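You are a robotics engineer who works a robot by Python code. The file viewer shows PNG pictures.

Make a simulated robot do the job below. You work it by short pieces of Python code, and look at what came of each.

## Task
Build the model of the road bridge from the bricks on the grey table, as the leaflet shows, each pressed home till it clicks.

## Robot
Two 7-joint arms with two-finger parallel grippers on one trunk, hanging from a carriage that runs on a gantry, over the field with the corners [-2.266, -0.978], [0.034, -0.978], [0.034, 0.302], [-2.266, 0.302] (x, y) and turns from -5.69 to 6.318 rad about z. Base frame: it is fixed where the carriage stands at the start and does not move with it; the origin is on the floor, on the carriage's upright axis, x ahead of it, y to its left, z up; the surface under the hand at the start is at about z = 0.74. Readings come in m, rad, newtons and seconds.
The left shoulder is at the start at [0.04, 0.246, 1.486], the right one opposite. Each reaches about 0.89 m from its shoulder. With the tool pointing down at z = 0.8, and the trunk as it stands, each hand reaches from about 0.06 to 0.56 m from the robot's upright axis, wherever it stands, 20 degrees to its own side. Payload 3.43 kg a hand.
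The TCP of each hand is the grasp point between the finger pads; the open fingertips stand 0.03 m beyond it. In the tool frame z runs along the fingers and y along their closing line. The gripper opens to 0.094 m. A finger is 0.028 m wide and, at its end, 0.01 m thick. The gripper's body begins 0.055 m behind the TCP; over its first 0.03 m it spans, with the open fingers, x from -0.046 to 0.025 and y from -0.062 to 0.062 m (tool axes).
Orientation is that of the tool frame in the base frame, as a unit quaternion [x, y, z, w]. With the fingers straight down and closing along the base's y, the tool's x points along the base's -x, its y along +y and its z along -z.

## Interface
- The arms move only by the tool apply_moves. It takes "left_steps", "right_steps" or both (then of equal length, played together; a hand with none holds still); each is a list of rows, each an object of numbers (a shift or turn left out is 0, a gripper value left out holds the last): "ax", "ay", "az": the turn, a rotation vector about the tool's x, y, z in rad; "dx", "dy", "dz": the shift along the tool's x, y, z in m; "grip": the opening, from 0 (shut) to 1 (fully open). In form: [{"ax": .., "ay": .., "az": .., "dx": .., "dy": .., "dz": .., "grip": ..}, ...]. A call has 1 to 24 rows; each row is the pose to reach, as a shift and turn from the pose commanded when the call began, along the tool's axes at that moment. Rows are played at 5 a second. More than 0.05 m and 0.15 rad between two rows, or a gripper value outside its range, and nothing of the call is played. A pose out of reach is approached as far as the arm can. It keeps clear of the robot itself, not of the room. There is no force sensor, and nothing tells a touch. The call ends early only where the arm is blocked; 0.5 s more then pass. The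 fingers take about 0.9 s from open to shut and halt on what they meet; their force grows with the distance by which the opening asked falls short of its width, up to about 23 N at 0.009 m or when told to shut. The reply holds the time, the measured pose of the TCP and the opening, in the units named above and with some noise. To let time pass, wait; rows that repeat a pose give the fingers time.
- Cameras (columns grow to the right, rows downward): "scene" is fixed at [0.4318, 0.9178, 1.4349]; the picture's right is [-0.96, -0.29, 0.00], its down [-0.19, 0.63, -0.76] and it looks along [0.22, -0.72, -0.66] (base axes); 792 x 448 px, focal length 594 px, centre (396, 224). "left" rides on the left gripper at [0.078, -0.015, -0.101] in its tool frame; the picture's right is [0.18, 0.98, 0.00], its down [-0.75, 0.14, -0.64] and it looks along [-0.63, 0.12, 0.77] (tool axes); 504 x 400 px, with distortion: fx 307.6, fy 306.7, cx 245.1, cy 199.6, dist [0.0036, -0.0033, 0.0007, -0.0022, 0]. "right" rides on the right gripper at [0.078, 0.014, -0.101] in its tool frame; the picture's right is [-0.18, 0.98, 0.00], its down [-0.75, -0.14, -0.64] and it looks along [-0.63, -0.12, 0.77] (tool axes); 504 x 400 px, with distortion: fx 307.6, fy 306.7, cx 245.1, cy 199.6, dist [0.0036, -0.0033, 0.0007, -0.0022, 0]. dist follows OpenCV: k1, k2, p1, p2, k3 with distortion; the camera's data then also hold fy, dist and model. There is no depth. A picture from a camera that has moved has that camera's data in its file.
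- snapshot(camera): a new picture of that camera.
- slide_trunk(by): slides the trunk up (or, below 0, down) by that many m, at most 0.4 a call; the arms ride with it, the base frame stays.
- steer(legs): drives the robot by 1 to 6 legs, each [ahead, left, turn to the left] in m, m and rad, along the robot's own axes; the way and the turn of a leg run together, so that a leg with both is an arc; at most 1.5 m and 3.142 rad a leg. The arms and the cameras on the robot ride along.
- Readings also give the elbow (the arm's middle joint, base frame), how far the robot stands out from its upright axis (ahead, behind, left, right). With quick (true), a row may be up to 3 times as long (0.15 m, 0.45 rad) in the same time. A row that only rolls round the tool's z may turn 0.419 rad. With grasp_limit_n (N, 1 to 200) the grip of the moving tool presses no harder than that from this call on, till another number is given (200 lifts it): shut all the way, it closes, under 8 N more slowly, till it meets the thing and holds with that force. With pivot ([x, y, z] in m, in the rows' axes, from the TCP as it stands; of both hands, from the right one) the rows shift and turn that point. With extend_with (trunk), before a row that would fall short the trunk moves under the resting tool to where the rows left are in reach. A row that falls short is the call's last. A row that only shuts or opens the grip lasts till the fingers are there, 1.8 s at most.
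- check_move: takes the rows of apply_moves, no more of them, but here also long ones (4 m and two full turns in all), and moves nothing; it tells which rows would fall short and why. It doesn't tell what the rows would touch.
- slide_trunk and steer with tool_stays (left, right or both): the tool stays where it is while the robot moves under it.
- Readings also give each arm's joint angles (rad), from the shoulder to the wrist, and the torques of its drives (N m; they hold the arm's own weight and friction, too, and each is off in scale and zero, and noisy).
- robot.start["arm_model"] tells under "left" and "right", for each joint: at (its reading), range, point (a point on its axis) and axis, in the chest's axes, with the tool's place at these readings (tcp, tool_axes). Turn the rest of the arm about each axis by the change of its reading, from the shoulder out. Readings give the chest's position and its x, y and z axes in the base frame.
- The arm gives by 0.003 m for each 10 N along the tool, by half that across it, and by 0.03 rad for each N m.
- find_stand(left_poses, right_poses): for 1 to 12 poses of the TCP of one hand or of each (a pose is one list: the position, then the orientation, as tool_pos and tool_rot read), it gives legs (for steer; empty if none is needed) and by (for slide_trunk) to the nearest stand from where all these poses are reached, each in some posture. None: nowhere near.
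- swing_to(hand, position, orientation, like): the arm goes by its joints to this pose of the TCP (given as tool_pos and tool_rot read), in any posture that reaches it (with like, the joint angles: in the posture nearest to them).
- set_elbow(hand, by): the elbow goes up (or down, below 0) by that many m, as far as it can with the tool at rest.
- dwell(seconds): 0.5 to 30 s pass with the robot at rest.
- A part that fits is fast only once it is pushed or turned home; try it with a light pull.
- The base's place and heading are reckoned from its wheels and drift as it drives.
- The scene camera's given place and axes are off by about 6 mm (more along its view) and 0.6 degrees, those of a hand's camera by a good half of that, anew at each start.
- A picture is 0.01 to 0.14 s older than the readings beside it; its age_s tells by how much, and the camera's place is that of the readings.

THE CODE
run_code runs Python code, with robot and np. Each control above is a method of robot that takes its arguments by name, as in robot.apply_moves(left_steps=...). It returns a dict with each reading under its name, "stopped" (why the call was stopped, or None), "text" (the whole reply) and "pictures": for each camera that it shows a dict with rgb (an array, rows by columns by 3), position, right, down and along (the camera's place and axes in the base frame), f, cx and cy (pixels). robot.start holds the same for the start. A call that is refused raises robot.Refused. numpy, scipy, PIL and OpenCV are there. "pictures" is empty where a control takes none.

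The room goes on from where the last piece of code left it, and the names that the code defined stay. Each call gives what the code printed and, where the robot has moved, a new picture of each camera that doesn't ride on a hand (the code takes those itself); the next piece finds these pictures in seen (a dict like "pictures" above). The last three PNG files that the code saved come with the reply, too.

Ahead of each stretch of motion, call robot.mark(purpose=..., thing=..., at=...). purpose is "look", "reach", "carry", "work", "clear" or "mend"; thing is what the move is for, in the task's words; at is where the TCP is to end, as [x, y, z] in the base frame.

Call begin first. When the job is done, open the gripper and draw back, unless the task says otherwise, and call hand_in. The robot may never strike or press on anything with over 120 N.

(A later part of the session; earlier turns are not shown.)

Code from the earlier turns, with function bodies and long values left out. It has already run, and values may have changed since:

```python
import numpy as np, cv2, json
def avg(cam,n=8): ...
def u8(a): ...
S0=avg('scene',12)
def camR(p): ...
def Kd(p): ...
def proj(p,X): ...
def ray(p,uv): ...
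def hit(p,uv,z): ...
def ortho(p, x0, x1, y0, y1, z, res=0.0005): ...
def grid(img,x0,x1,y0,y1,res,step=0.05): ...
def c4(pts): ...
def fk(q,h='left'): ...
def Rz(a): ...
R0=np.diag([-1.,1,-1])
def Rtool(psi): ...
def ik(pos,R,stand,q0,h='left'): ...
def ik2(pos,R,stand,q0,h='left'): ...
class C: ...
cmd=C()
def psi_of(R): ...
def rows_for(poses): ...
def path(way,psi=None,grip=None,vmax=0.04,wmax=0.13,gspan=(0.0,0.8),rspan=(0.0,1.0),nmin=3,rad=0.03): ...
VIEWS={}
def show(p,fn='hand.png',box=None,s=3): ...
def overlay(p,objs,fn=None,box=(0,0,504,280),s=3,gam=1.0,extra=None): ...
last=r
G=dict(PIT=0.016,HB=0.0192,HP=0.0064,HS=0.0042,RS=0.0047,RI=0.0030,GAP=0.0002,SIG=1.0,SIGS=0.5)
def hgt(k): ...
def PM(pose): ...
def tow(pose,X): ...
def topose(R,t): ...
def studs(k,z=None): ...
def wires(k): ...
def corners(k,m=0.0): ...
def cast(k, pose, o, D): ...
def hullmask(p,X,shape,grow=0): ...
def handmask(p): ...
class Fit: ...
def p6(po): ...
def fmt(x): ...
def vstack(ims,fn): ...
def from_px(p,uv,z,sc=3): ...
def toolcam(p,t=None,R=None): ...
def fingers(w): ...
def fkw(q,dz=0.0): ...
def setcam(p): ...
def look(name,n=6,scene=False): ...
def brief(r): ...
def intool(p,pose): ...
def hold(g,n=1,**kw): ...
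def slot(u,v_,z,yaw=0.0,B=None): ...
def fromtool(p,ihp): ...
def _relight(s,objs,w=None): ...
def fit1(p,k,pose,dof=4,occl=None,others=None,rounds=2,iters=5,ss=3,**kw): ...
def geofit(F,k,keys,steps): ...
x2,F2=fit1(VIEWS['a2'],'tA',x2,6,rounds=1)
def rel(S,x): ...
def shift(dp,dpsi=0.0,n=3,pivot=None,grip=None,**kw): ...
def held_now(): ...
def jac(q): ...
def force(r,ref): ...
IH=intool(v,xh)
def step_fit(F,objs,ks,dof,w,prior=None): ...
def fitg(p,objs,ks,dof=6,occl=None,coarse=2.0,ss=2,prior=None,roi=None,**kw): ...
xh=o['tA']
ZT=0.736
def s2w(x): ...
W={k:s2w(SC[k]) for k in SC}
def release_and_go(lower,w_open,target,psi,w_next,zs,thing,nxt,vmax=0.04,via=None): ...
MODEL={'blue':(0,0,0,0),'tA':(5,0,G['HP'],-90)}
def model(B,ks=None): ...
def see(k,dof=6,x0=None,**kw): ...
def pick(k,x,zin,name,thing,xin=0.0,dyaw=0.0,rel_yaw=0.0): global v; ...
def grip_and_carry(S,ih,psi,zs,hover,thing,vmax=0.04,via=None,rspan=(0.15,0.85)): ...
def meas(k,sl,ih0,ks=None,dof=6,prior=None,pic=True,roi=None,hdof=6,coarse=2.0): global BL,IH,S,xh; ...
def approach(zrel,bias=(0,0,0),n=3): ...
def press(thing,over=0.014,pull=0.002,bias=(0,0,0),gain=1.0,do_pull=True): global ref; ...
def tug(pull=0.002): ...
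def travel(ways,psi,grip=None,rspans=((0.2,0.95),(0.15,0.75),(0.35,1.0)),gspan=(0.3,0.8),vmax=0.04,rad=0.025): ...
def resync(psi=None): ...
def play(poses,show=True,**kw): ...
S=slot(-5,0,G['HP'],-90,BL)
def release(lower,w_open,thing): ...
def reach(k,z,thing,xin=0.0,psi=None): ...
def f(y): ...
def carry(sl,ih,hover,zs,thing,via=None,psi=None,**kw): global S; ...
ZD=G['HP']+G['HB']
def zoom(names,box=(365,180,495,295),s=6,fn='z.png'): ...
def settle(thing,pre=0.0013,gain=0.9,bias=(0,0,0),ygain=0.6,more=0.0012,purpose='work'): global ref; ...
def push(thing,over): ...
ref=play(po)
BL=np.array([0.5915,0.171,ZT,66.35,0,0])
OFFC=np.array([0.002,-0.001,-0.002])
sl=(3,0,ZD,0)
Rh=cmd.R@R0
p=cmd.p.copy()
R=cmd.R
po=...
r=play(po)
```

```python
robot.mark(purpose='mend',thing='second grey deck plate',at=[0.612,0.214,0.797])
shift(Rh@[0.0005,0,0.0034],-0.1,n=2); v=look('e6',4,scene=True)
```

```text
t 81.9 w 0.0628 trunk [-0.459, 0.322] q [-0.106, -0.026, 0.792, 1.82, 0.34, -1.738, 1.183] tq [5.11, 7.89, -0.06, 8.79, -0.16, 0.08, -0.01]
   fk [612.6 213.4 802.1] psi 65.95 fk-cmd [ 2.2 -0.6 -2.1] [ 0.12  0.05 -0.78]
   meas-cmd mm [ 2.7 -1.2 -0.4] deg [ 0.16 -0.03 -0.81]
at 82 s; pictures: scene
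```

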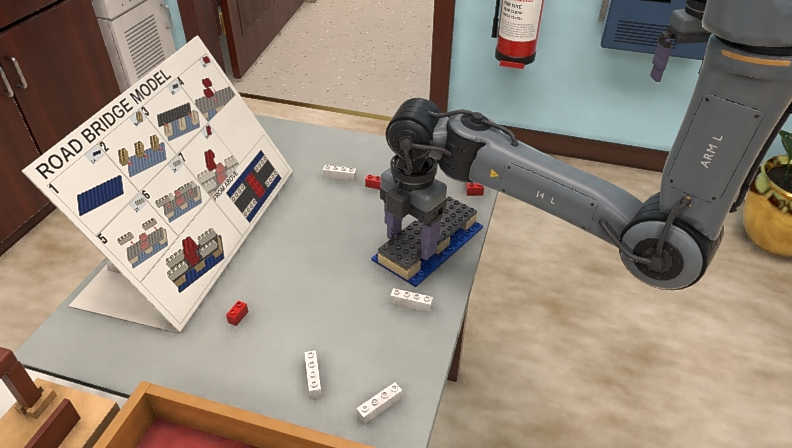

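```python
meas('D1',sl,IH,pic=False)
def scene_shift(a,b,box):
    A=VIEWS[a]['scene']['rgb'][box[1]:box[3],box[0]:box[2]].mean(2).astype(np.float32); B=VIEWS[b]['scene']['rgb'][box[1]:box[3],box[0]:box[2]].mean(2).astype(np.float32)
    M=np.eye(2,3,dtype=np.float32); cv2.findTransformECC(A,B,M,cv2.MOTION_TRANSLATION); c=np.array([(box[0]+box[2])/2,(box[1]+box[3])/2])
    X=hit(S0,[c,c+M[:,2]],0.745); return ((X[1]-X[0])*1000).round(2)
print(scene_shift('e2','e6',(402,274,428,290)),scene_shift('e2','e6',(468,220,490,238)))
```

```text
plate [592.60 168.25 736.00 mm | 66.57 -0.65 -0.05] rms 5.2 mx 0.02
held in hand [-0.58 0.21 -35.29 mm | 0.08 -0.35 0.59] sd [0.01 0.02 0.04 mm | 0.01 0.03 0.03] rms 5.4 mx 0.02
slot in hand [-1.25 0.48 -40.94 mm | 0.62 -0.40 0.66]
held rel. slot [0.60 -0.31 5.66 mm | -0.54 0.05 -0.07]
[-0.66 -0.88  0.  ] [ 0.15 -0.92 -0.  ]
at 82 s; pictures: none, as the robot has not moved
```

```python
def drop(dxy,dpsi,h,to=0.0028):
    global ref
    ref=last; p=cmd.p+Rz(S[3])@np.r_[dxy,0]; R=Rz(dpsi)@cmd.R; cmd.seat=p-[0,0,h]
    z1=max(min(h,0.0056),h-0.002)
    r=play([(cmd.seat+[0,0,z],R,cmd.g) for z in (z1,(z1+to)/2+0.0004,to)]); print('force',force(r,ref))
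drop([-0.00055,0.0001],0.22,0.00566); v=look('e7',4)
```

```text
t 82.7 w 0.0628 trunk [-0.459, 0.322] q [-0.108, -0.028, 0.789, 1.817, 0.346, -1.733, 1.19] tq [4.87, 7.56, -0.3, 6.81, -0.02, 0.3, 0.16]
   fk [611.5 213.4 799.9] psi 66.54 fk-cmd [ 1.3 -0.2 -1.4] [ 0.16  0.09 -0.4 ]
   meas-cmd mm [ 2.7 -0.4 -0.1] deg [ 0.25  0.03 -0.52]
force [ 3.2 -1.  -6.5]
at 83 s; pictures: scene
```

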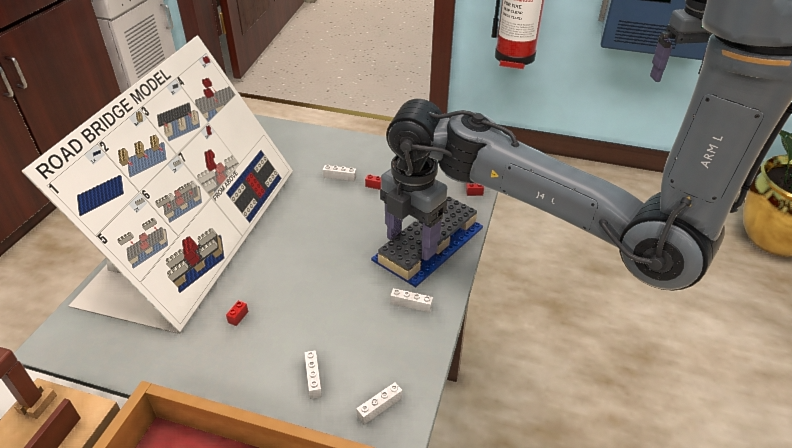

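```python
meas('D1',sl,IH,pic=False);
```

```text
plate [591.88 168.74 735.48 mm | 66.75 -0.70 0.10] rms 5.5 mx 0.01
held in hand [-0.59 0.22 -35.26 mm | 0.09 -0.32 0.60] sd [0.01 0.02 0.04 mm | 0.01 0.03 0.03] rms 5.3 mx 0.01
slot in hand [-0.53 0.34 -39.41 mm | 0.21 -0.33 0.80]
held rel. slot [-0.12 -0.15 4.15 mm | -0.12 0.01 -0.19]
at 83 s; pictures: none, as the robot has not moved
```

```python
s0=cmd.seat.copy(); Rh=cmd.R@R0; R=cmd.R
robot.mark(purpose='work',thing='second grey deck plate',at=[float(c) for c in s0+OFFC])
r=play([(s0+[0,0,z],R,0.0) for z in (0.0005,-0.003,-0.003)]); print(force(r,ref)); v=look('e8',2)
top=s0+Rh@[0.0075,0,0]+[0,0,0.0087]; g=0.038/0.094; go=0.072/0.094
robot.mark(purpose='work',thing='second grey deck plate',at=[float(c) for c in top+OFFC])
ref=play([(s0+[0,0,0.002],R,0.0),(s0+[0,0,0.002],R,go),(s0+Rh@[0.002,0,0.012],R,go),(top+[0,0,0.009],R,go),(top+[0,0,0.009],R,g)])
r=play([(top+[0,0,z],R,g) for z in (0.004,0.0,-0.005,-0.011,-0.016,-0.016)]); print(force(r,ref)); v=look('e9',4,scene=True)
```

```text
t 83.4 w 0.0628 trunk [-0.459, 0.322] q [-0.108, -0.028, 0.789, 1.817, 0.346, -1.73, 1.19] tq [1.43, 4.69, -0.05, 3.66, 0.02, 0.78, 0.03]
   fk [612.  213.4 799.9] psi 66.54 fk-cmd [ 1.9 -0.2  4.4] [ 0.16 -0.09 -0.41]
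   meas-cmd mm [ 2.8 -0.4  5.4] deg [ 0.22 -0.13 -0.52]
[  2.2   1.  -15.5]
t 85.7 w 0.0377 trunk [-0.459, 0.322] q [-0.112, -0.016, 0.805, 1.845, 0.346, -1.766, 1.178] tq [4.2, 7.82, -0.12, 8.15, -0.01, -0.04, 0.13]
   fk [615.8 221.2 812.9] psi 66.59 fk-cmd [ 2.7  0.7 -3.3] [ 0.18 -0.14 -0.35]
   meas-cmd mm [ 2.3 -0.7 -2.4] deg [ 0.22 -0.13 -0.52]
t 87.1 w 0.0377 trunk [-0.459, 0.322] q [-0.105, -0.024, 0.81, 1.824, 0.347, -1.745, 1.168] tq [-2.32, 0.74, -0.32, -4.34, 0.01, 2.44, 0.09]
   fk [615.3 220.2 804.7] psi 66.49 fk-cmd [ 2.2 -0.3 13.5] [ 0.04  0.02 -0.46]
   meas-cmd mm [ 4.8 -1.4 16.3] deg [ 0.1   0.06 -0.36]
[ 10.5  -0.6 -40.2]
at 87 s; pictures: scene
```

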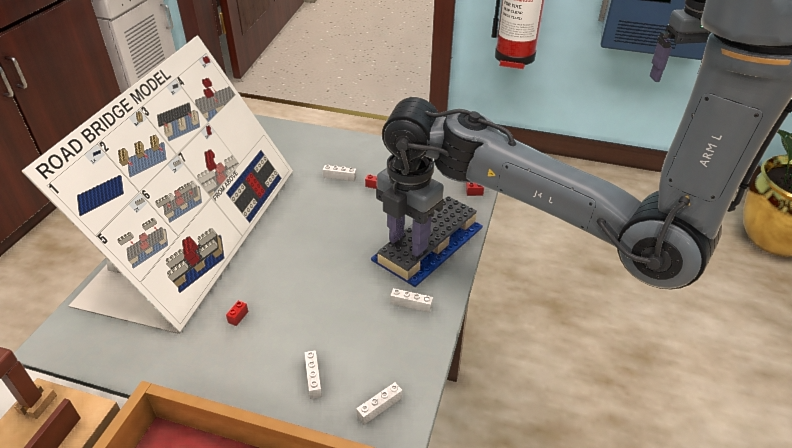

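```python
meas('D1',sl,intool(v,slot(*sl,B=BL)),pic=False); zoom(['e6','e9']); print('deck',fmt(xh)); show(v,box=(0,0,504,280))
```

```text
plate [592.40 169.34 735.04 mm | 66.77 -0.73 -0.10] rms 5.9 mx 0.03
held in hand [-7.56 0.86 -44.04 mm | 0.14 -0.31 0.42] sd [0.01 0.02 0.04 mm | 0.01 0.03 0.05] rms 4.3 mx 0.01
slot in hand [-7.51 1.06 -44.61 mm | 0.28 -0.42 0.65]
held rel. slot [-0.06 -0.20 0.57 mm | -0.14 0.10 -0.23]
deck [611.45 213.64 760.69 mm | 66.62 -0.48 -0.10]
at 87 s; pictures: z.png, hand.png
```

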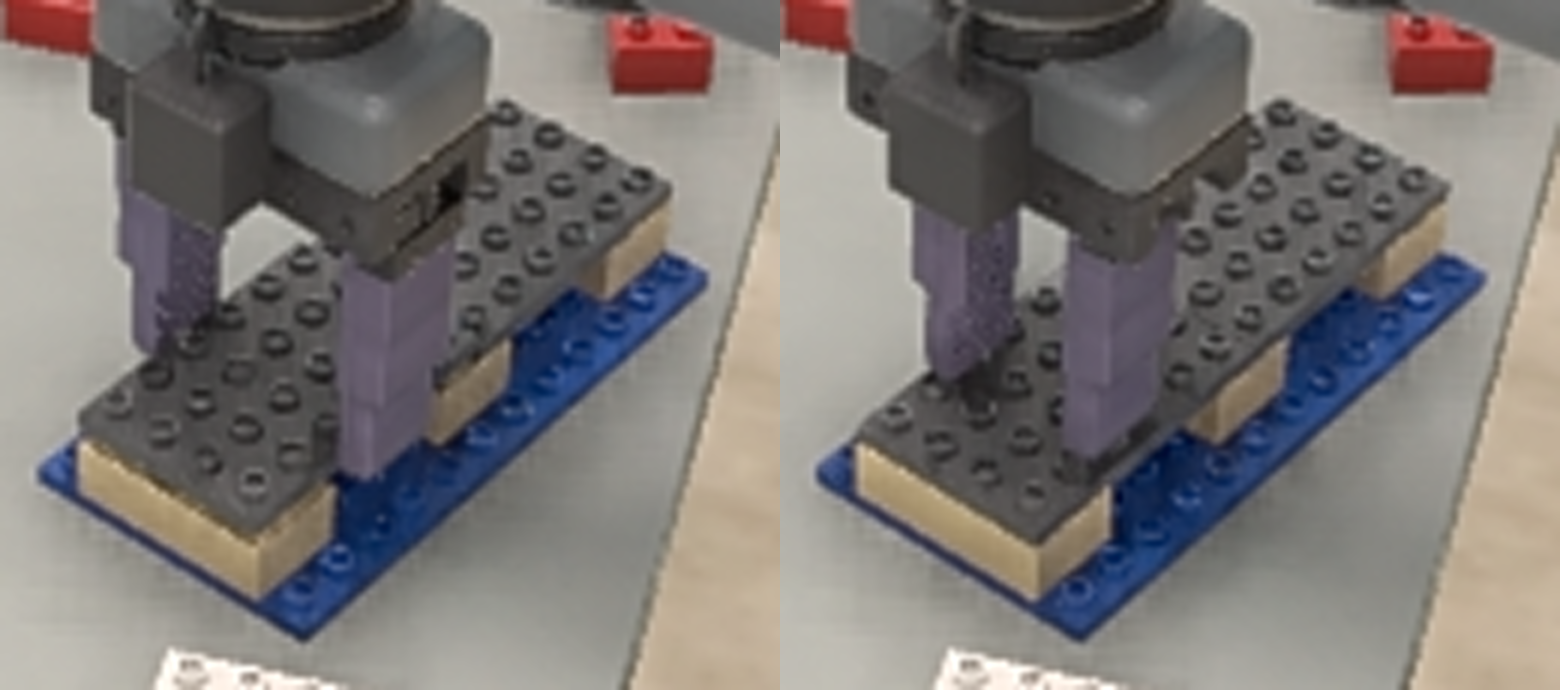

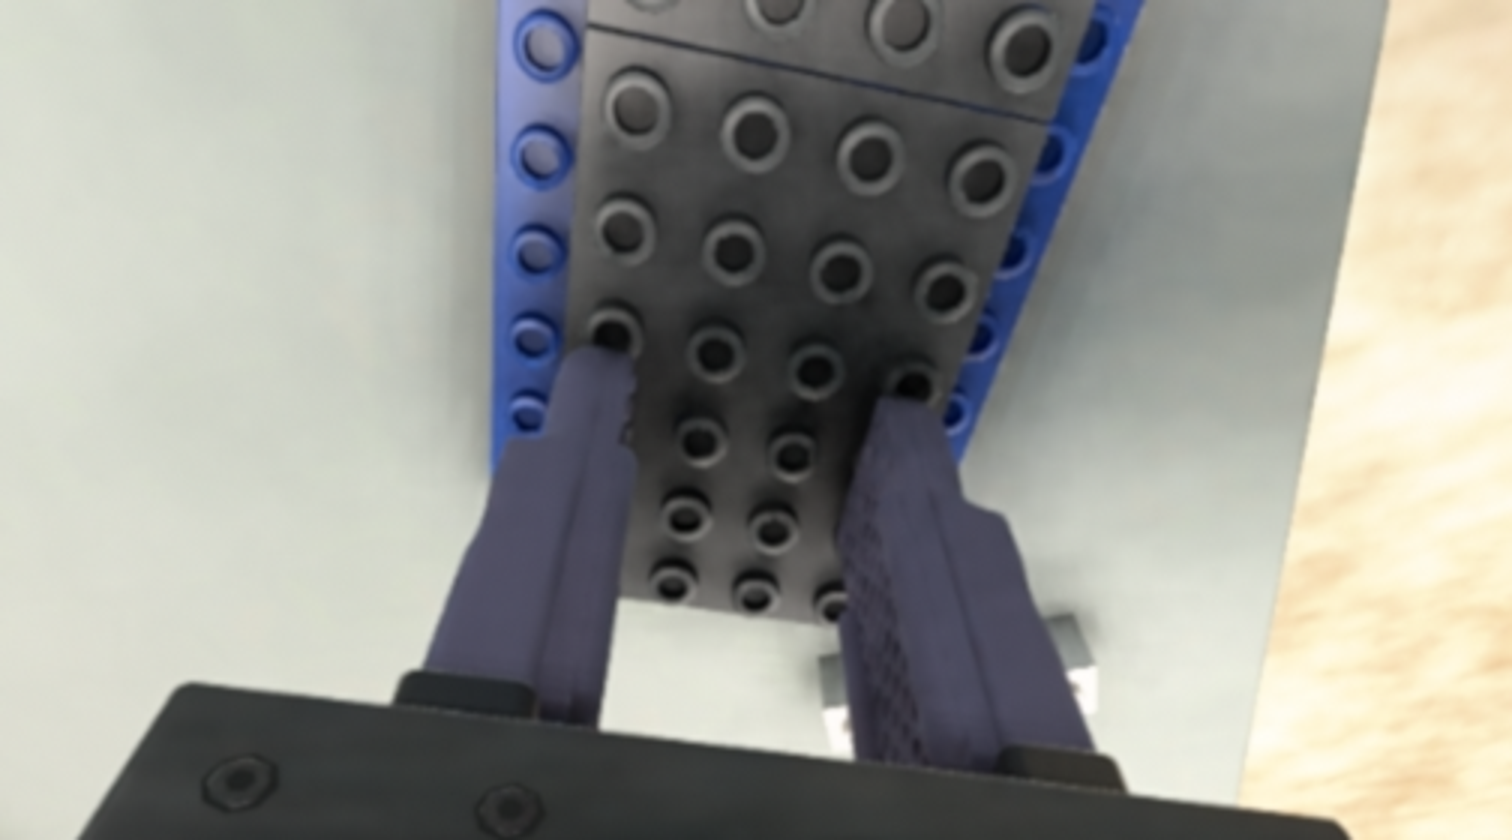

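```python
MODEL['D1']=sl; BL=np.array([0.5925,0.169,ZT,66.65,0,0])
OFFC=np.array([0.003,-0.0015,-0.0025]); OFFPSI=-0.5
tg=reach('R1',0.072,'first red 1x2 brick'); p=cmd.p.copy()
travel([[[p[0],p[1],top[2]+0.02],[tg[0],tg[1],0.822],tg]],W['R1'][3]-OFFPSI,0.034/0.094,rspans=[(0.25,0.95)],rad=0.015)
v=look('f0',scene=True); overlay(v,{k:W[k] for k in['R1']},'o.png');
```

```text
11 rows (0.25, 0.95)
t 89.6 w 0.0346 trunk [-0.459, 0.322] q [0.18, 0.579, 1.276, 0.927, 0.309, -1.529, 0.986] tq [3.5, 20.93, -0.89, 8.68, -0.02, 0.07, -0.05]
   fk [826.5 414.  808.4] psi 83.74 fk-cmd [ 3.1 -2.4 -2.1] [-0.13  0.02 -0.55]
   meas-cmd mm [ 4.3 -1.7 -0.9] deg [-0.08 -0.08 -0.61]
at 90 s; pictures: scene, o.png
```

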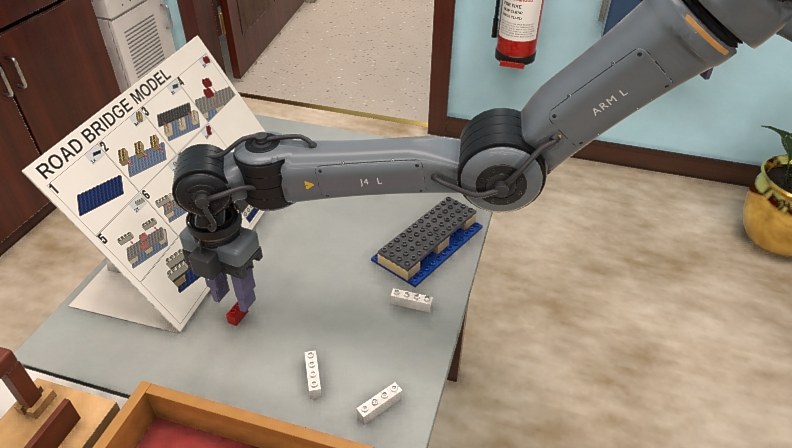

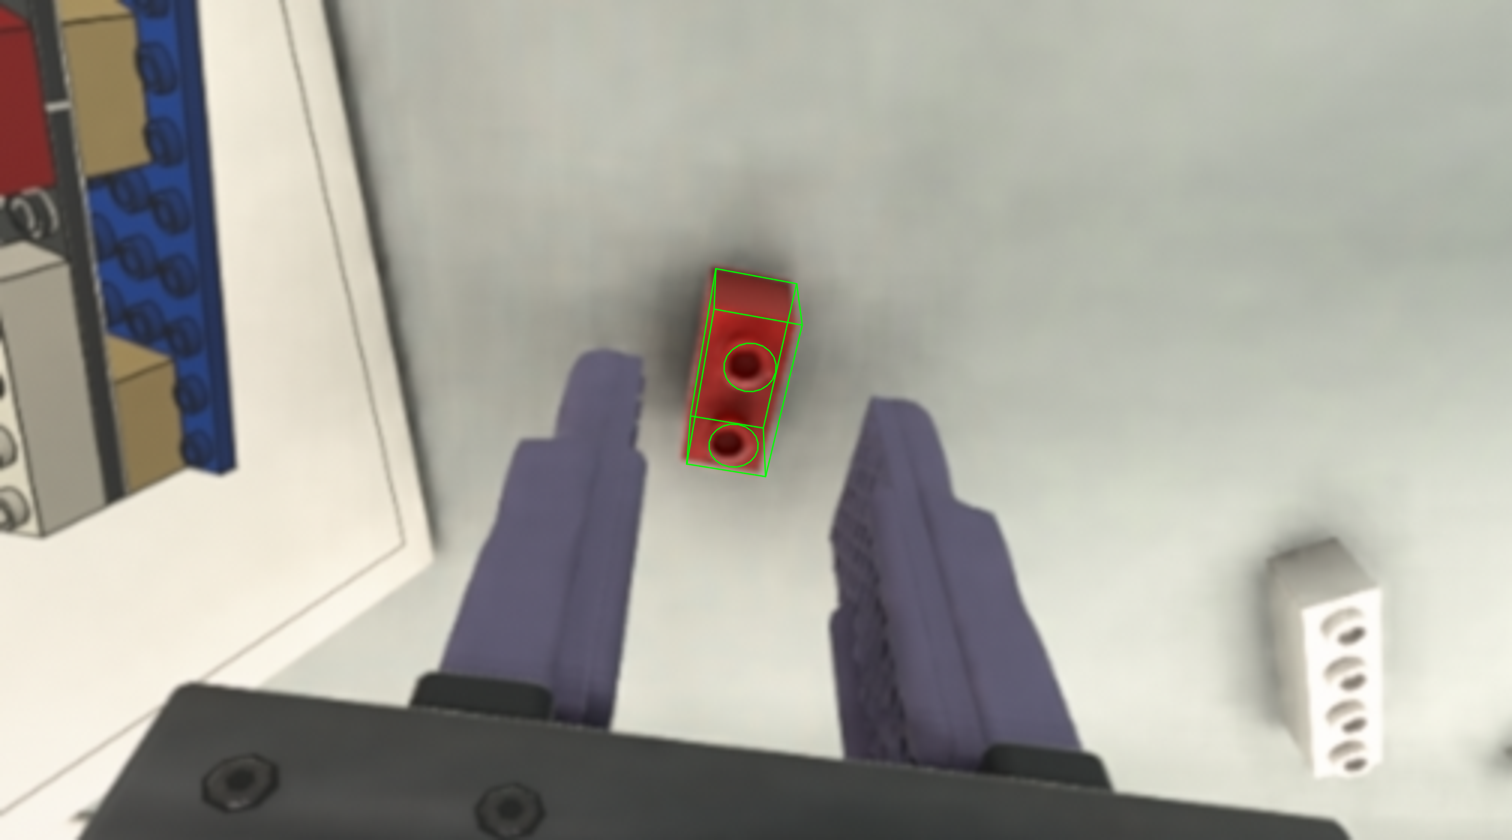

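```python
x,F=see('R1',dof=4,coarse=2.5); x3,_=see('R1',dof=3,x0=[x[0],x[1],ZT,x[3]]); vstack([F.pic(6)],'fit.png')
```

```text
R1 [827.49 415.35 734.04 mm | 83.11 0.00 0.00] sd [0.03 0.15 0.29 mm | 0.12 0.00 0.00] rms 4.6 mx 0.01 in hand [1.60 -0.84 -74.33 mm | -0.63 -0.01 -0.13]
R1 [827.60 414.40 736.00 mm | 83.08 0.00 0.00] sd [0.03 0.04 0.00 mm | 0.13 0.00 0.00] rms 4.8 mx 0.01 in hand [0.67 -1.05 -72.37 mm | -0.66 -0.01 -0.13]
at 90 s; pictures: fit.png
```

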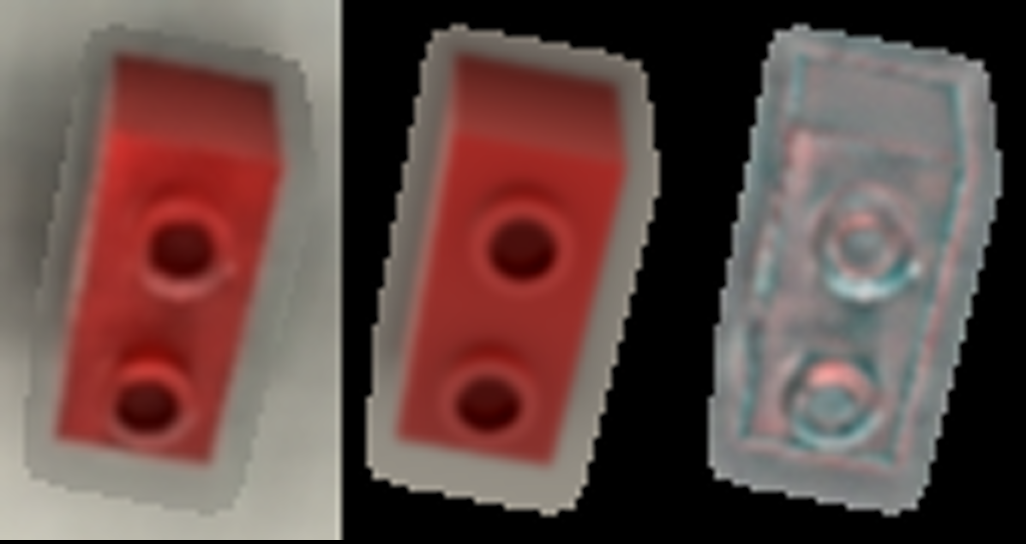

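```python
def lin(p,g=2.2):
    q=dict(p); q['rgb']=(255*(np.clip(p['rgb'],0,255)/255)**g).astype(np.float32); q['rgb0']=p['rgb']; return q
_hm=handmask
def handmask(p):
    if 'rgb0' in p: p=dict(p); p['rgb']=p['rgb0']
    return _hm(p)
for g in [1.0,1.6,2.2]:
    o,F=fitg(lin(VIEWS['f0'],g),{'R1':x3},'R1',dof=4,coarse=0,ss=3); a=o['R1']; r1=F.rms
    o,F=fitg(lin(VIEWS['d0'],g),{'D2':[0.73829,0.12157,0.7362,-80.1]},'D2',dof=6,coarse=0); b=o['D2']
    o,F=fitg(lin(VIEWS['a2'],g),{'tA':x2},'tA',dof=6,coarse=0); c=o['tA']
    o,F=fitg(lin(VIEWS['a3'],g),{'tA':[0.65538,0.36858,0.7366,-58.33]},'tA',dof=6,coarse=0); d=o['tA']
    print(g,'R1',fmt(a),round(float(r1),2),'\n   D2',fmt(b),'\n   tA open',fmt(intool(VIEWS['a2'],c)),'closed',fmt(intool(VIEWS['a3'],d)))
```

```text
1.0 R1 [827.49 415.37 734.00 mm | 83.12 0.00 0.00] 4.56 
   D2 [738.28 121.58 736.26 mm | -80.10 0.06 0.15] 
   tA open [-2.55 -0.36 -38.62 mm | 0.07 0.37 -0.11] closed [-2.62 0.38 -38.21 mm | 0.05 0.53 -0.08]
1.6 R1 [827.51 415.00 734.79 mm | 83.07 0.00 0.00] 4.31 
   D2 [738.25 121.63 736.27 mm | -80.10 0.13 0.19] 
   tA open [-2.43 -0.35 -38.77 mm | 0.06 0.32 -0.25] closed [-2.55 0.40 -38.29 mm | 0.05 0.52 -0.18]
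2.2 R1 [827.52 414.49 735.82 mm | 83.04 0.00 0.00] 3.94 
   D2 [738.23 121.67 736.32 mm | -80.10 0.16 0.23] 
   tA open [-2.31 -0.34 -38.91 mm | 0.05 0.26 -0.38] closed [-2.50 0.43 -38.35 mm | 0.04 0.54 -0.30]
at 90 s; pictures: none, as the robot has not moved
```

```python
pick('R1',x3,-0.0408,'f1','first red 1x2 brick'); hold(0.0,show=False); print('gripped',last['left_width'])
ZR=ZD+G['HP']; sl=(0,-1.5,ZR,0); ih1=np.array([0.0003,0.0002,-0.041,0.2])
OFFC=np.array([0.002,-0.0005,-0.0022])
carry(sl,ih1,0.009,0.838,'first red 1x2 brick')
v=look('f2',scene=True); overlay(v,{**model(BL,['D1','D2']),'R1#':fromtool(v,ih1)},'o.png',gam=0.8);
```

```text
gripped 0.0145
14 rows (0.2, 0.9)
t 94.7 w 0.0145 trunk [-0.459, 0.322] q [-0.077, 0.045, 0.63, 1.796, 0.398, -1.775, 1.302] tq [6.19, 8.22, 0.22, 8.32, 0.0, 0.04, -0.02]
   fk [614.3 158.6 815.6] psi 66.52 fk-cmd [ 1.7 -1.1 -4.6] [ 0.12 -0.13 -0.43]
   meas-cmd mm [ 3.3 -0.7 -5. ] deg [ 0.13 -0.19 -0.46]
at 95 s; pictures: scene, o.png
```

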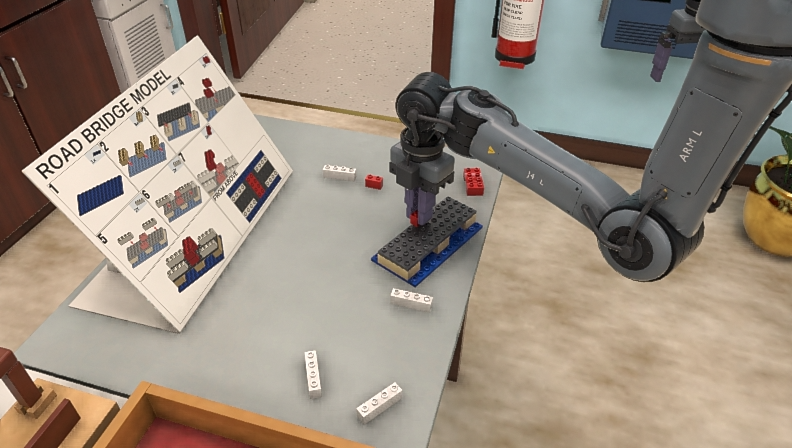

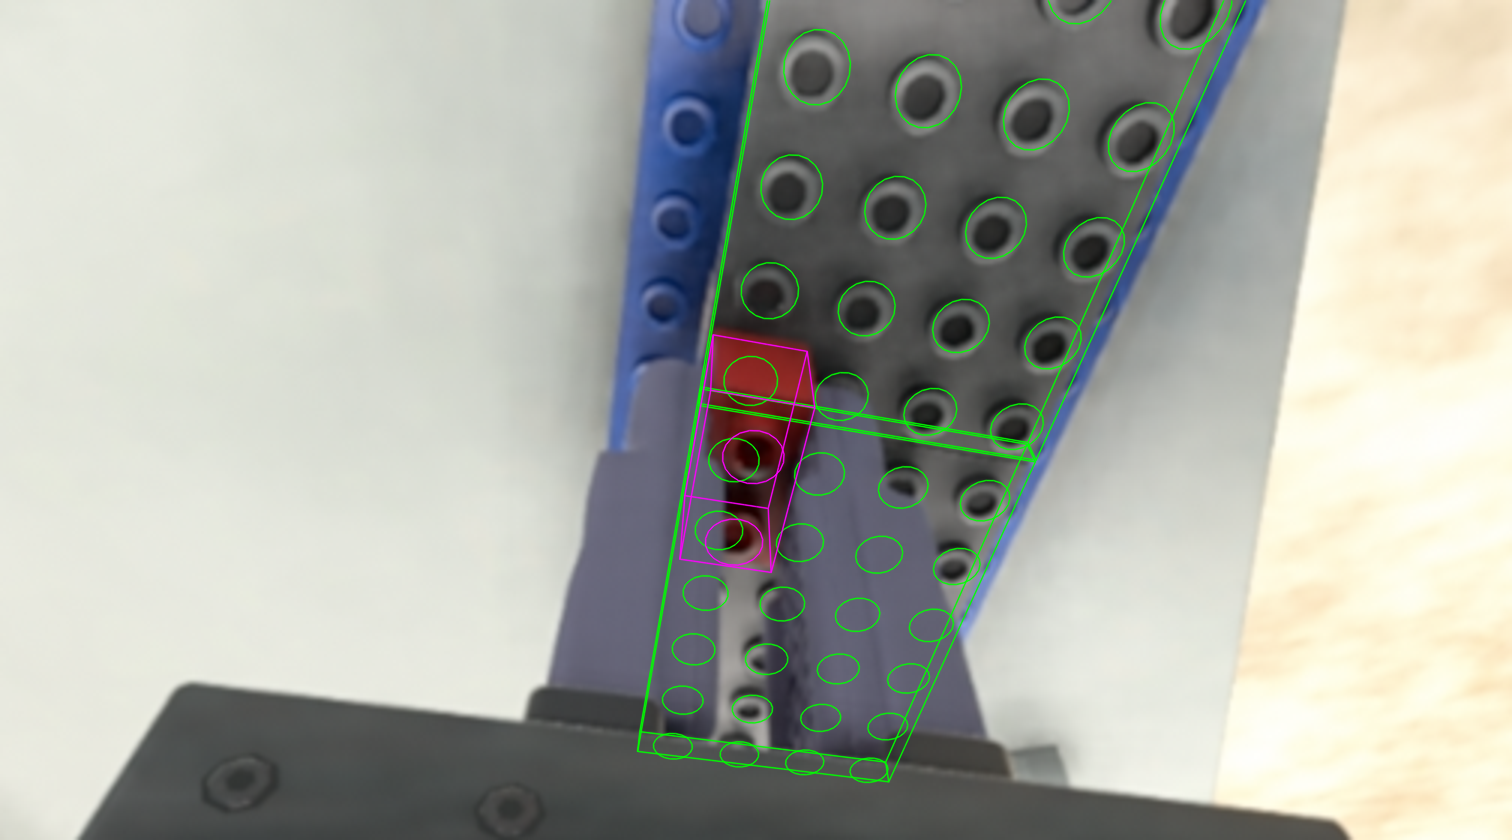

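```python
def meas(k,sl,ih0,ks=None,dof=6,prior=None,pic=True,roi=None,hdof=6,coarse=2.0,gm=1.4,gh=2.2):
    global BL,IH,S,xh
    xh=fromtool(v,ih0); M=model(BL,ks)
    o,Fb=fitg(lin(v,gm),M,list(M),dof=dof,occl={k:xh},roi=roi,coarse=coarse); k0=list(M)[0]
    R,t=PM(o[k0]); m=MODEL[k0]; Rb=R@Rz(m[3]).T; BL=topose(Rb,t-Rb@[m[0]*0.016,m[1]*0.016,m[2]])
    print('plate',fmt(BL),'rms %.1f mx %.2f'%(Fb.rms,Fb.mx))
    pr=None if prior is None else (xh,prior)
    o2,Fh=fitg(lin(v,gh),{k:xh,**model(BL,ks)},k,dof=hdof,margin=3,ground=False,ss=3,coarse=1.5,prior=pr); xh=o2[k]; IH=intool(v,xh)
    S=slot(*sl,B=BL); print('held in hand',fmt(IH),'sd',fmt(Fh.sd),'rms %.1f mx %.2f'%(Fh.rms,Fh.mx)); print('slot in hand',fmt(intool(v,S))); print('held rel. slot',fmt(rel(S,xh)))
    if pic: vstack([Fb.pic(3,gam=0.8/gm),Fh.pic(5,gam=0.8/gh)],'fit.png')
    return Fb,Fh
def pregrip(k,name,x0):
    p=VIEWS[name]; o,F=fitg(lin(p),{k:x0},k,dof=4,ss=3); a=intool(p,o[k]); print('before closing',fmt(o[k]),'in hand',fmt(a),'rms %.1f'%F.rms); return a
ih1=pregrip('R1','f1',x3)
KS=['blue','D2','D1']
meas('R1',sl,[ih1[0],0.0002,ih1[2],0.1,-0.25,0.2],ks=KS,hdof=4,coarse=2.5);
```

```text
before closing [827.01 413.97 735.98 mm | 83.13 0.00 0.00] in hand [-0.94 -0.15 -40.70 mm | -0.14 -0.04 -0.11] rms 3.8
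plate [593.30 169.16 736.34 mm | 66.67 -0.45 -0.04] rms 4.1 mx 0.01
held in hand [-0.65 0.21 -40.87 mm | 0.45 -0.25 0.20] sd [0.06 0.21 0.37 mm | 0.25 0.00 0.00] rms 1.9 mx 0.02
slot in hand [1.49 -0.33 -47.16 mm | 0.16 -0.15 0.56]
held rel. slot [-2.21 0.53 6.27 mm | 0.30 -0.10 -0.36]
at 95 s; pictures: fit.png
```

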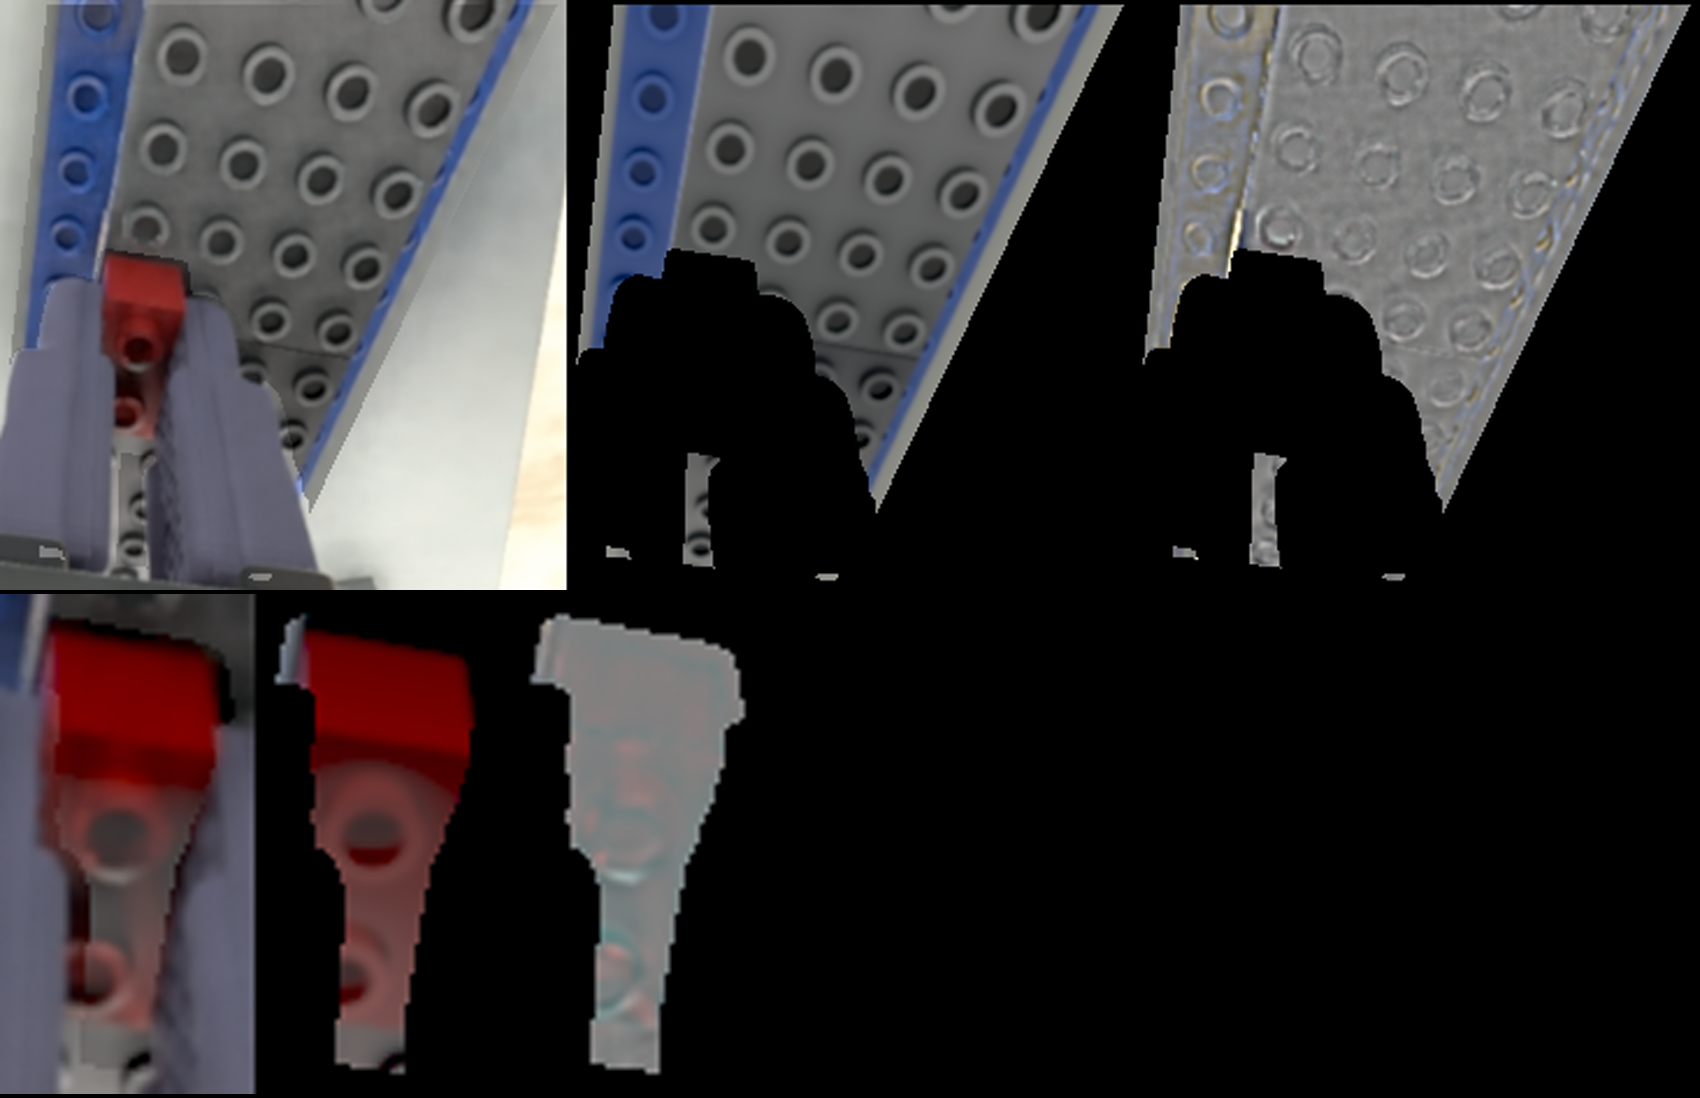

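```python
IH[0]=-0.0008; IH[3]=0.15; xh=fromtool(v,IH); IHF=IH.copy(); approach(0.0058,n=2); v=look('f3',4)
```

```text
t 95.7 w 0.0145 trunk [-0.459, 0.322] q [-0.077, 0.045, 0.639, 1.798, 0.396, -1.777, 1.293] tq [6.04, 7.74, 0.3, 8.69, -0.01, 0.11, 0.06]
   fk [615.8 161.4 816.6] psi 66.39 fk-cmd [ 1.8 -0.1 -3.1] [ 0.1  -0.16 -0.57]
   meas-cmd mm [ 2.6  0.2 -2.6] deg [ 0.13 -0.19 -0.47]
at 96 s; pictures: scene
```

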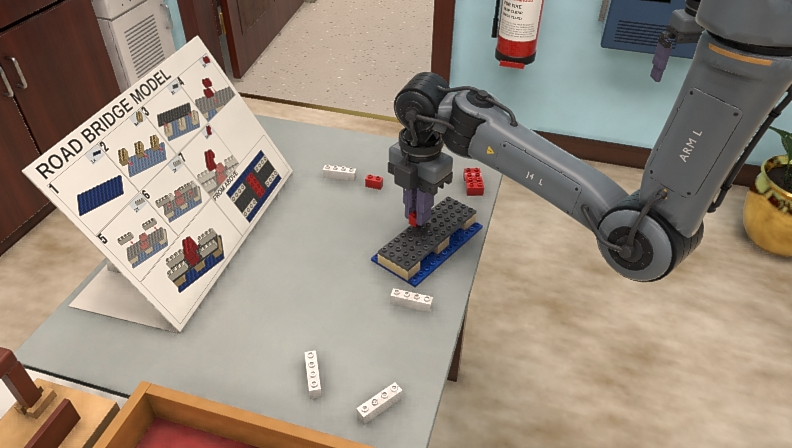

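```python
def measm(k,sl,ihf,ks=None,gm=1.4,coarse=2.0,dof=6):
    """model only; the held part's place in the hand is known"""
    global BL,S,xh
    xh=fromtool(v,ihf); M=model(BL,ks)
    o,Fb=fitg(lin(v,gm),M,list(M),dof=dof,occl={k:xh},coarse=coarse); k0=list(M)[0]
    R,t=PM(o[k0]); m=MODEL[k0]; Rb=R@Rz(m[3]).T; BL=topose(Rb,t-Rb@[m[0]*0.016,m[1]*0.016,m[2]]); S=slot(*sl,B=BL)
    print('plate',fmt(BL),'rms %.1f mx %.2f'%(Fb.rms,Fb.mx)); print('slot in hand',fmt(intool(v,S))); print('held rel. slot',fmt(rel(S,xh))); return Fb
KS=['blue','D2','D1','tB']
measm('R1',sl,IHF,KS);
```

```text
plate [592.95 169.00 736.24 mm | 66.58 -0.41 -0.03] rms 3.5 mx 0.00
slot in hand [-2.08 0.17 -48.27 mm | 0.18 -0.09 0.52]
held rel. slot [1.21 0.02 7.41 mm | -0.04 -0.16 -0.32]
at 96 s; pictures: none, as the robot has not moved
```

```python
robot.mark(purpose='work',thing='first red 1x2 brick',at=[float(c) for c in S[:3]+[0,0,0.041]])
drop([-0.00075,-0.00005],0.0,0.0067,to=0.0026); v=look('f4',4)
```

```text
t 96.8 w 0.0145 trunk [-0.459, 0.322] q [-0.077, 0.042, 0.639, 1.791, 0.396, -1.768, 1.293] tq [6.15, 8.09, 0.1, 7.76, -0.06, 0.14, -0.03]
   fk [615.4 161.4 813.3] psi 66.44 fk-cmd [ 1.6  0.5 -2.3] [ 0.16 -0.17 -0.52]
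   meas-cmd mm [ 1.9 -0.1 -1.8] deg [ 0.13 -0.19 -0.47]
force [ 2.3 -0.9 -3. ]
at 97 s; pictures: scene
```

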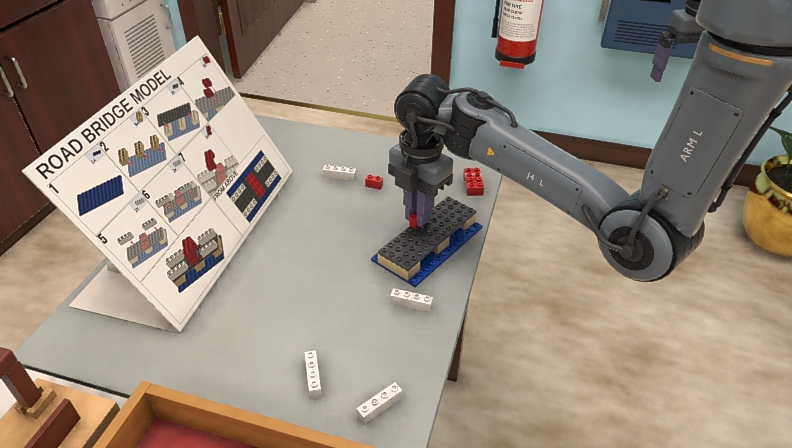

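```python
measm('R1',sl,IHF,KS);
```

```text
plate [593.02 169.67 736.11 mm | 66.65 -0.37 -0.05] rms 3.6 mx 0.01
slot in hand [-1.27 -0.05 -45.12 mm | 0.22 -0.11 0.54]
held rel. slot [0.43 0.25 4.26 mm | -0.07 -0.14 -0.34]
at 97 s; pictures: none, as the robot has not moved
```

```python
push('first red 1x2 brick',0.0045); v=look('f5',4)
```

```text
t 97.8 w 0.0145 trunk [-0.459, 0.322] q [-0.073, 0.038, 0.642, 1.778, 0.398, -1.758, 1.288] tq [5.66, 7.08, -0.08, 5.91, -0.05, 0.54, 0.03]
   fk [615.2 161.1 808.8] psi 66.51 fk-cmd [1.5 0.2 0.3] [ 0.13  0.02 -0.45]
   meas-cmd mm [2.9 0.8 1.5] deg [ 0.    0.   -0.47]
force [ 4.5 -2.4 -9.3]
at 98 s; pictures: scene
```

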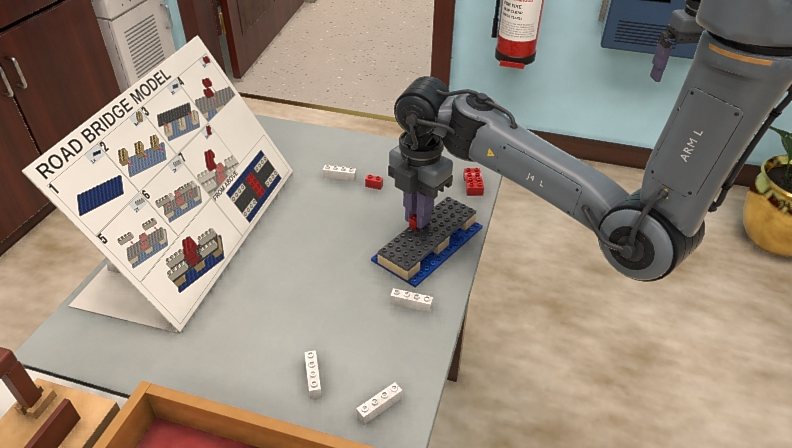

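```python
meas('R1',sl,IHF,KS,hdof=4,pic=False); show(v,box=(150,60,350,240),s=6)
```

```text
plate [592.53 169.91 735.69 mm | 66.75 -0.35 0.01] rms 3.7 mx 0.01
held in hand [-0.81 0.19 -40.61 mm | 0.88 -0.25 0.20] sd [0.06 0.24 0.38 mm | 0.26 0.00 0.00] rms 1.7 mx 0.02
slot in hand [-0.78 0.33 -41.08 mm | 0.25 -0.20 0.45]
held rel. slot [-0.03 -0.15 0.47 mm | 0.63 -0.06 -0.25]
at 98 s; pictures: hand.png
```

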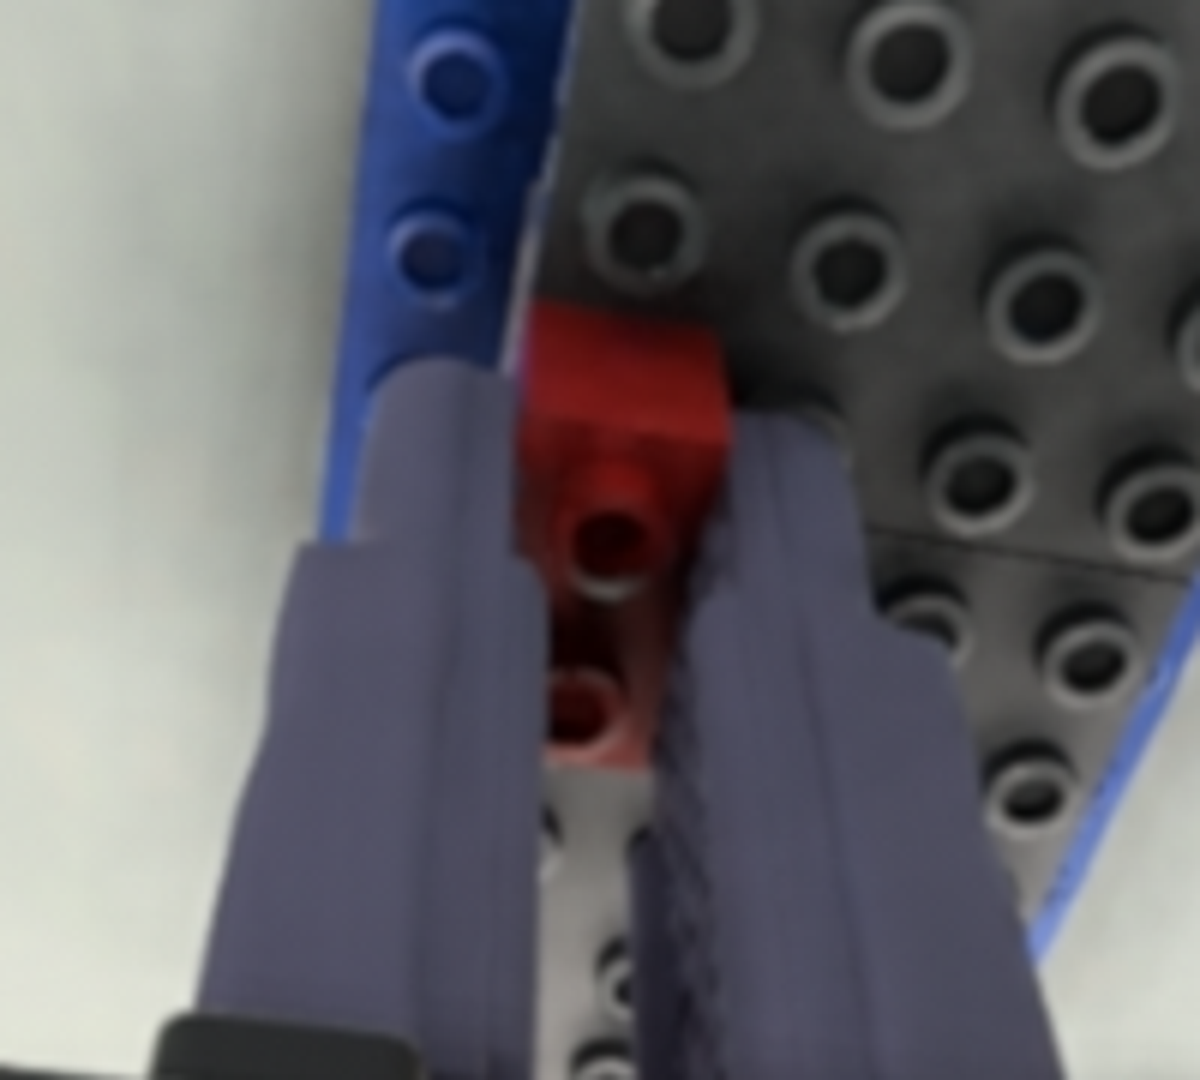

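```python
r=play([(cmd.seat+[0,0,z],cmd.R,0.0) for z in (-0.0075,-0.0095,-0.0095)]); print(force(r,ref)); tug(0.0008); v=look('f6',4,scene=True)
```

```text
t 98.5 w 0.0145 trunk [-0.459, 0.322] q [-0.07, 0.035, 0.644, 1.777, 0.398, -1.758, 1.285] tq [2.79, 4.76, -0.51, 2.92, -0.03, 1.19, 0.07]
   fk [614.7 160.  808.5] psi 66.46 fk-cmd [ 1.  -0.8  5. ] [-0.06  0.14 -0.5 ]
   meas-cmd mm [3.1 0.9 6.3] deg [ 0.1   0.06 -0.47]
[  5.   -2.3 -18.9]
t 99.5 w 0.0145 trunk [-0.459, 0.322] q [-0.073, 0.038, 0.639, 1.785, 0.4, -1.763, 1.29] tq [6.48, 8.45, -0.51, 8.83, -0.05, -0.05, 0.02]
   fk [614.6 159.6 811.2] psi 66.53 fk-cmd [ 0.9 -1.3 -2.6] [-0.05 -0.03 -0.43]
   meas-cmd mm [ 2.1 -2.1 -1. ] deg [ 0.    0.   -0.47]
force [ 0.6 -0.9  0.4]
at 99 s; pictures: scene
```

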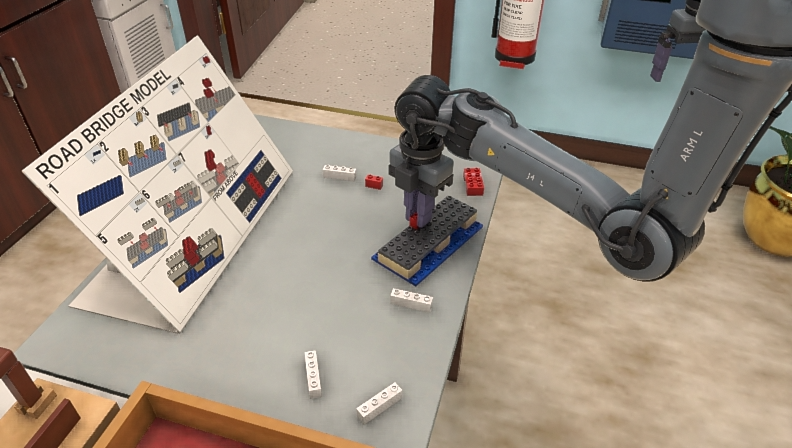

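```python
BL[2]+=0.001; meas('R1',sl,IHF,KS,hdof=4,pic=False); print(scene_shift('f2','f6',(402,274,428,290)),scene_shift('f2','f6',(468,220,490,238)),scene_shift('f2','f6',(366,252,382,268)))
```

```text
plate [592.16 168.11 738.04 mm | 66.78 -0.50 -0.34] rms 3.6 mx 0.03
held in hand [-0.80 0.13 -40.56 mm | 0.49 -0.25 0.20] sd [0.06 0.23 0.38 mm | 0.28 0.00 0.00] rms 1.7 mx 0.02
slot in hand [-0.80 0.32 -40.97 mm | 0.25 -0.46 0.29]
held rel. slot [-0.00 -0.19 0.41 mm | 0.25 0.21 -0.10]
[-0.65 -1.88  0.  ] [ 0.22 -1.93 -0.  ] [-0.1  -2.42  0.  ]
at 99 s; pictures: none, as the robot has not moved
```

```python
MODEL['R1']=sl; BL=np.array([BL[0],BL[1],ZT,BL[3],0,0])
p=release(0.0026,0.028,'first red 1x2 brick')
OFFC=np.array([0.003,-0.0005,-0.003]); W['R2'][:2]+=[0.001,-0.002]
tg=reach('R2',0.072,'second red 1x2 brick')
travel([[[p[0],p[1],0.846],[0.69,0.085,0.84],tg]],W['R2'][3]-OFFPSI,0.034/0.094,rspans=[(0.25,1.0),(0.3,1.0)],rad=0.02)
v=look('g0',scene=True); overlay(v,{k:W[k] for k in['R2','W4']},'o.png');
```

```text
opened 0.0284
16 rows (0.25, 1.0)
t 103.8 w 0.0342 trunk [-0.459, 0.322] q [0.36, 0.264, 0.628, 1.175, -0.096, -1.618, 0.572] tq [13.47, 11.75, -1.02, 7.96, -0.09, 0.13, 0.03]
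   fk [732.6  41.1 808.9] psi -0.46 fk-cmd [ 0.8 -0.3 -2.1] [-0.25  0.11 -0.43]
   meas-cmd mm [ 1.2 -0.2 -3.5] deg [-0.11  0.11 -0.43]
at 104 s; pictures: scene, o.png
```

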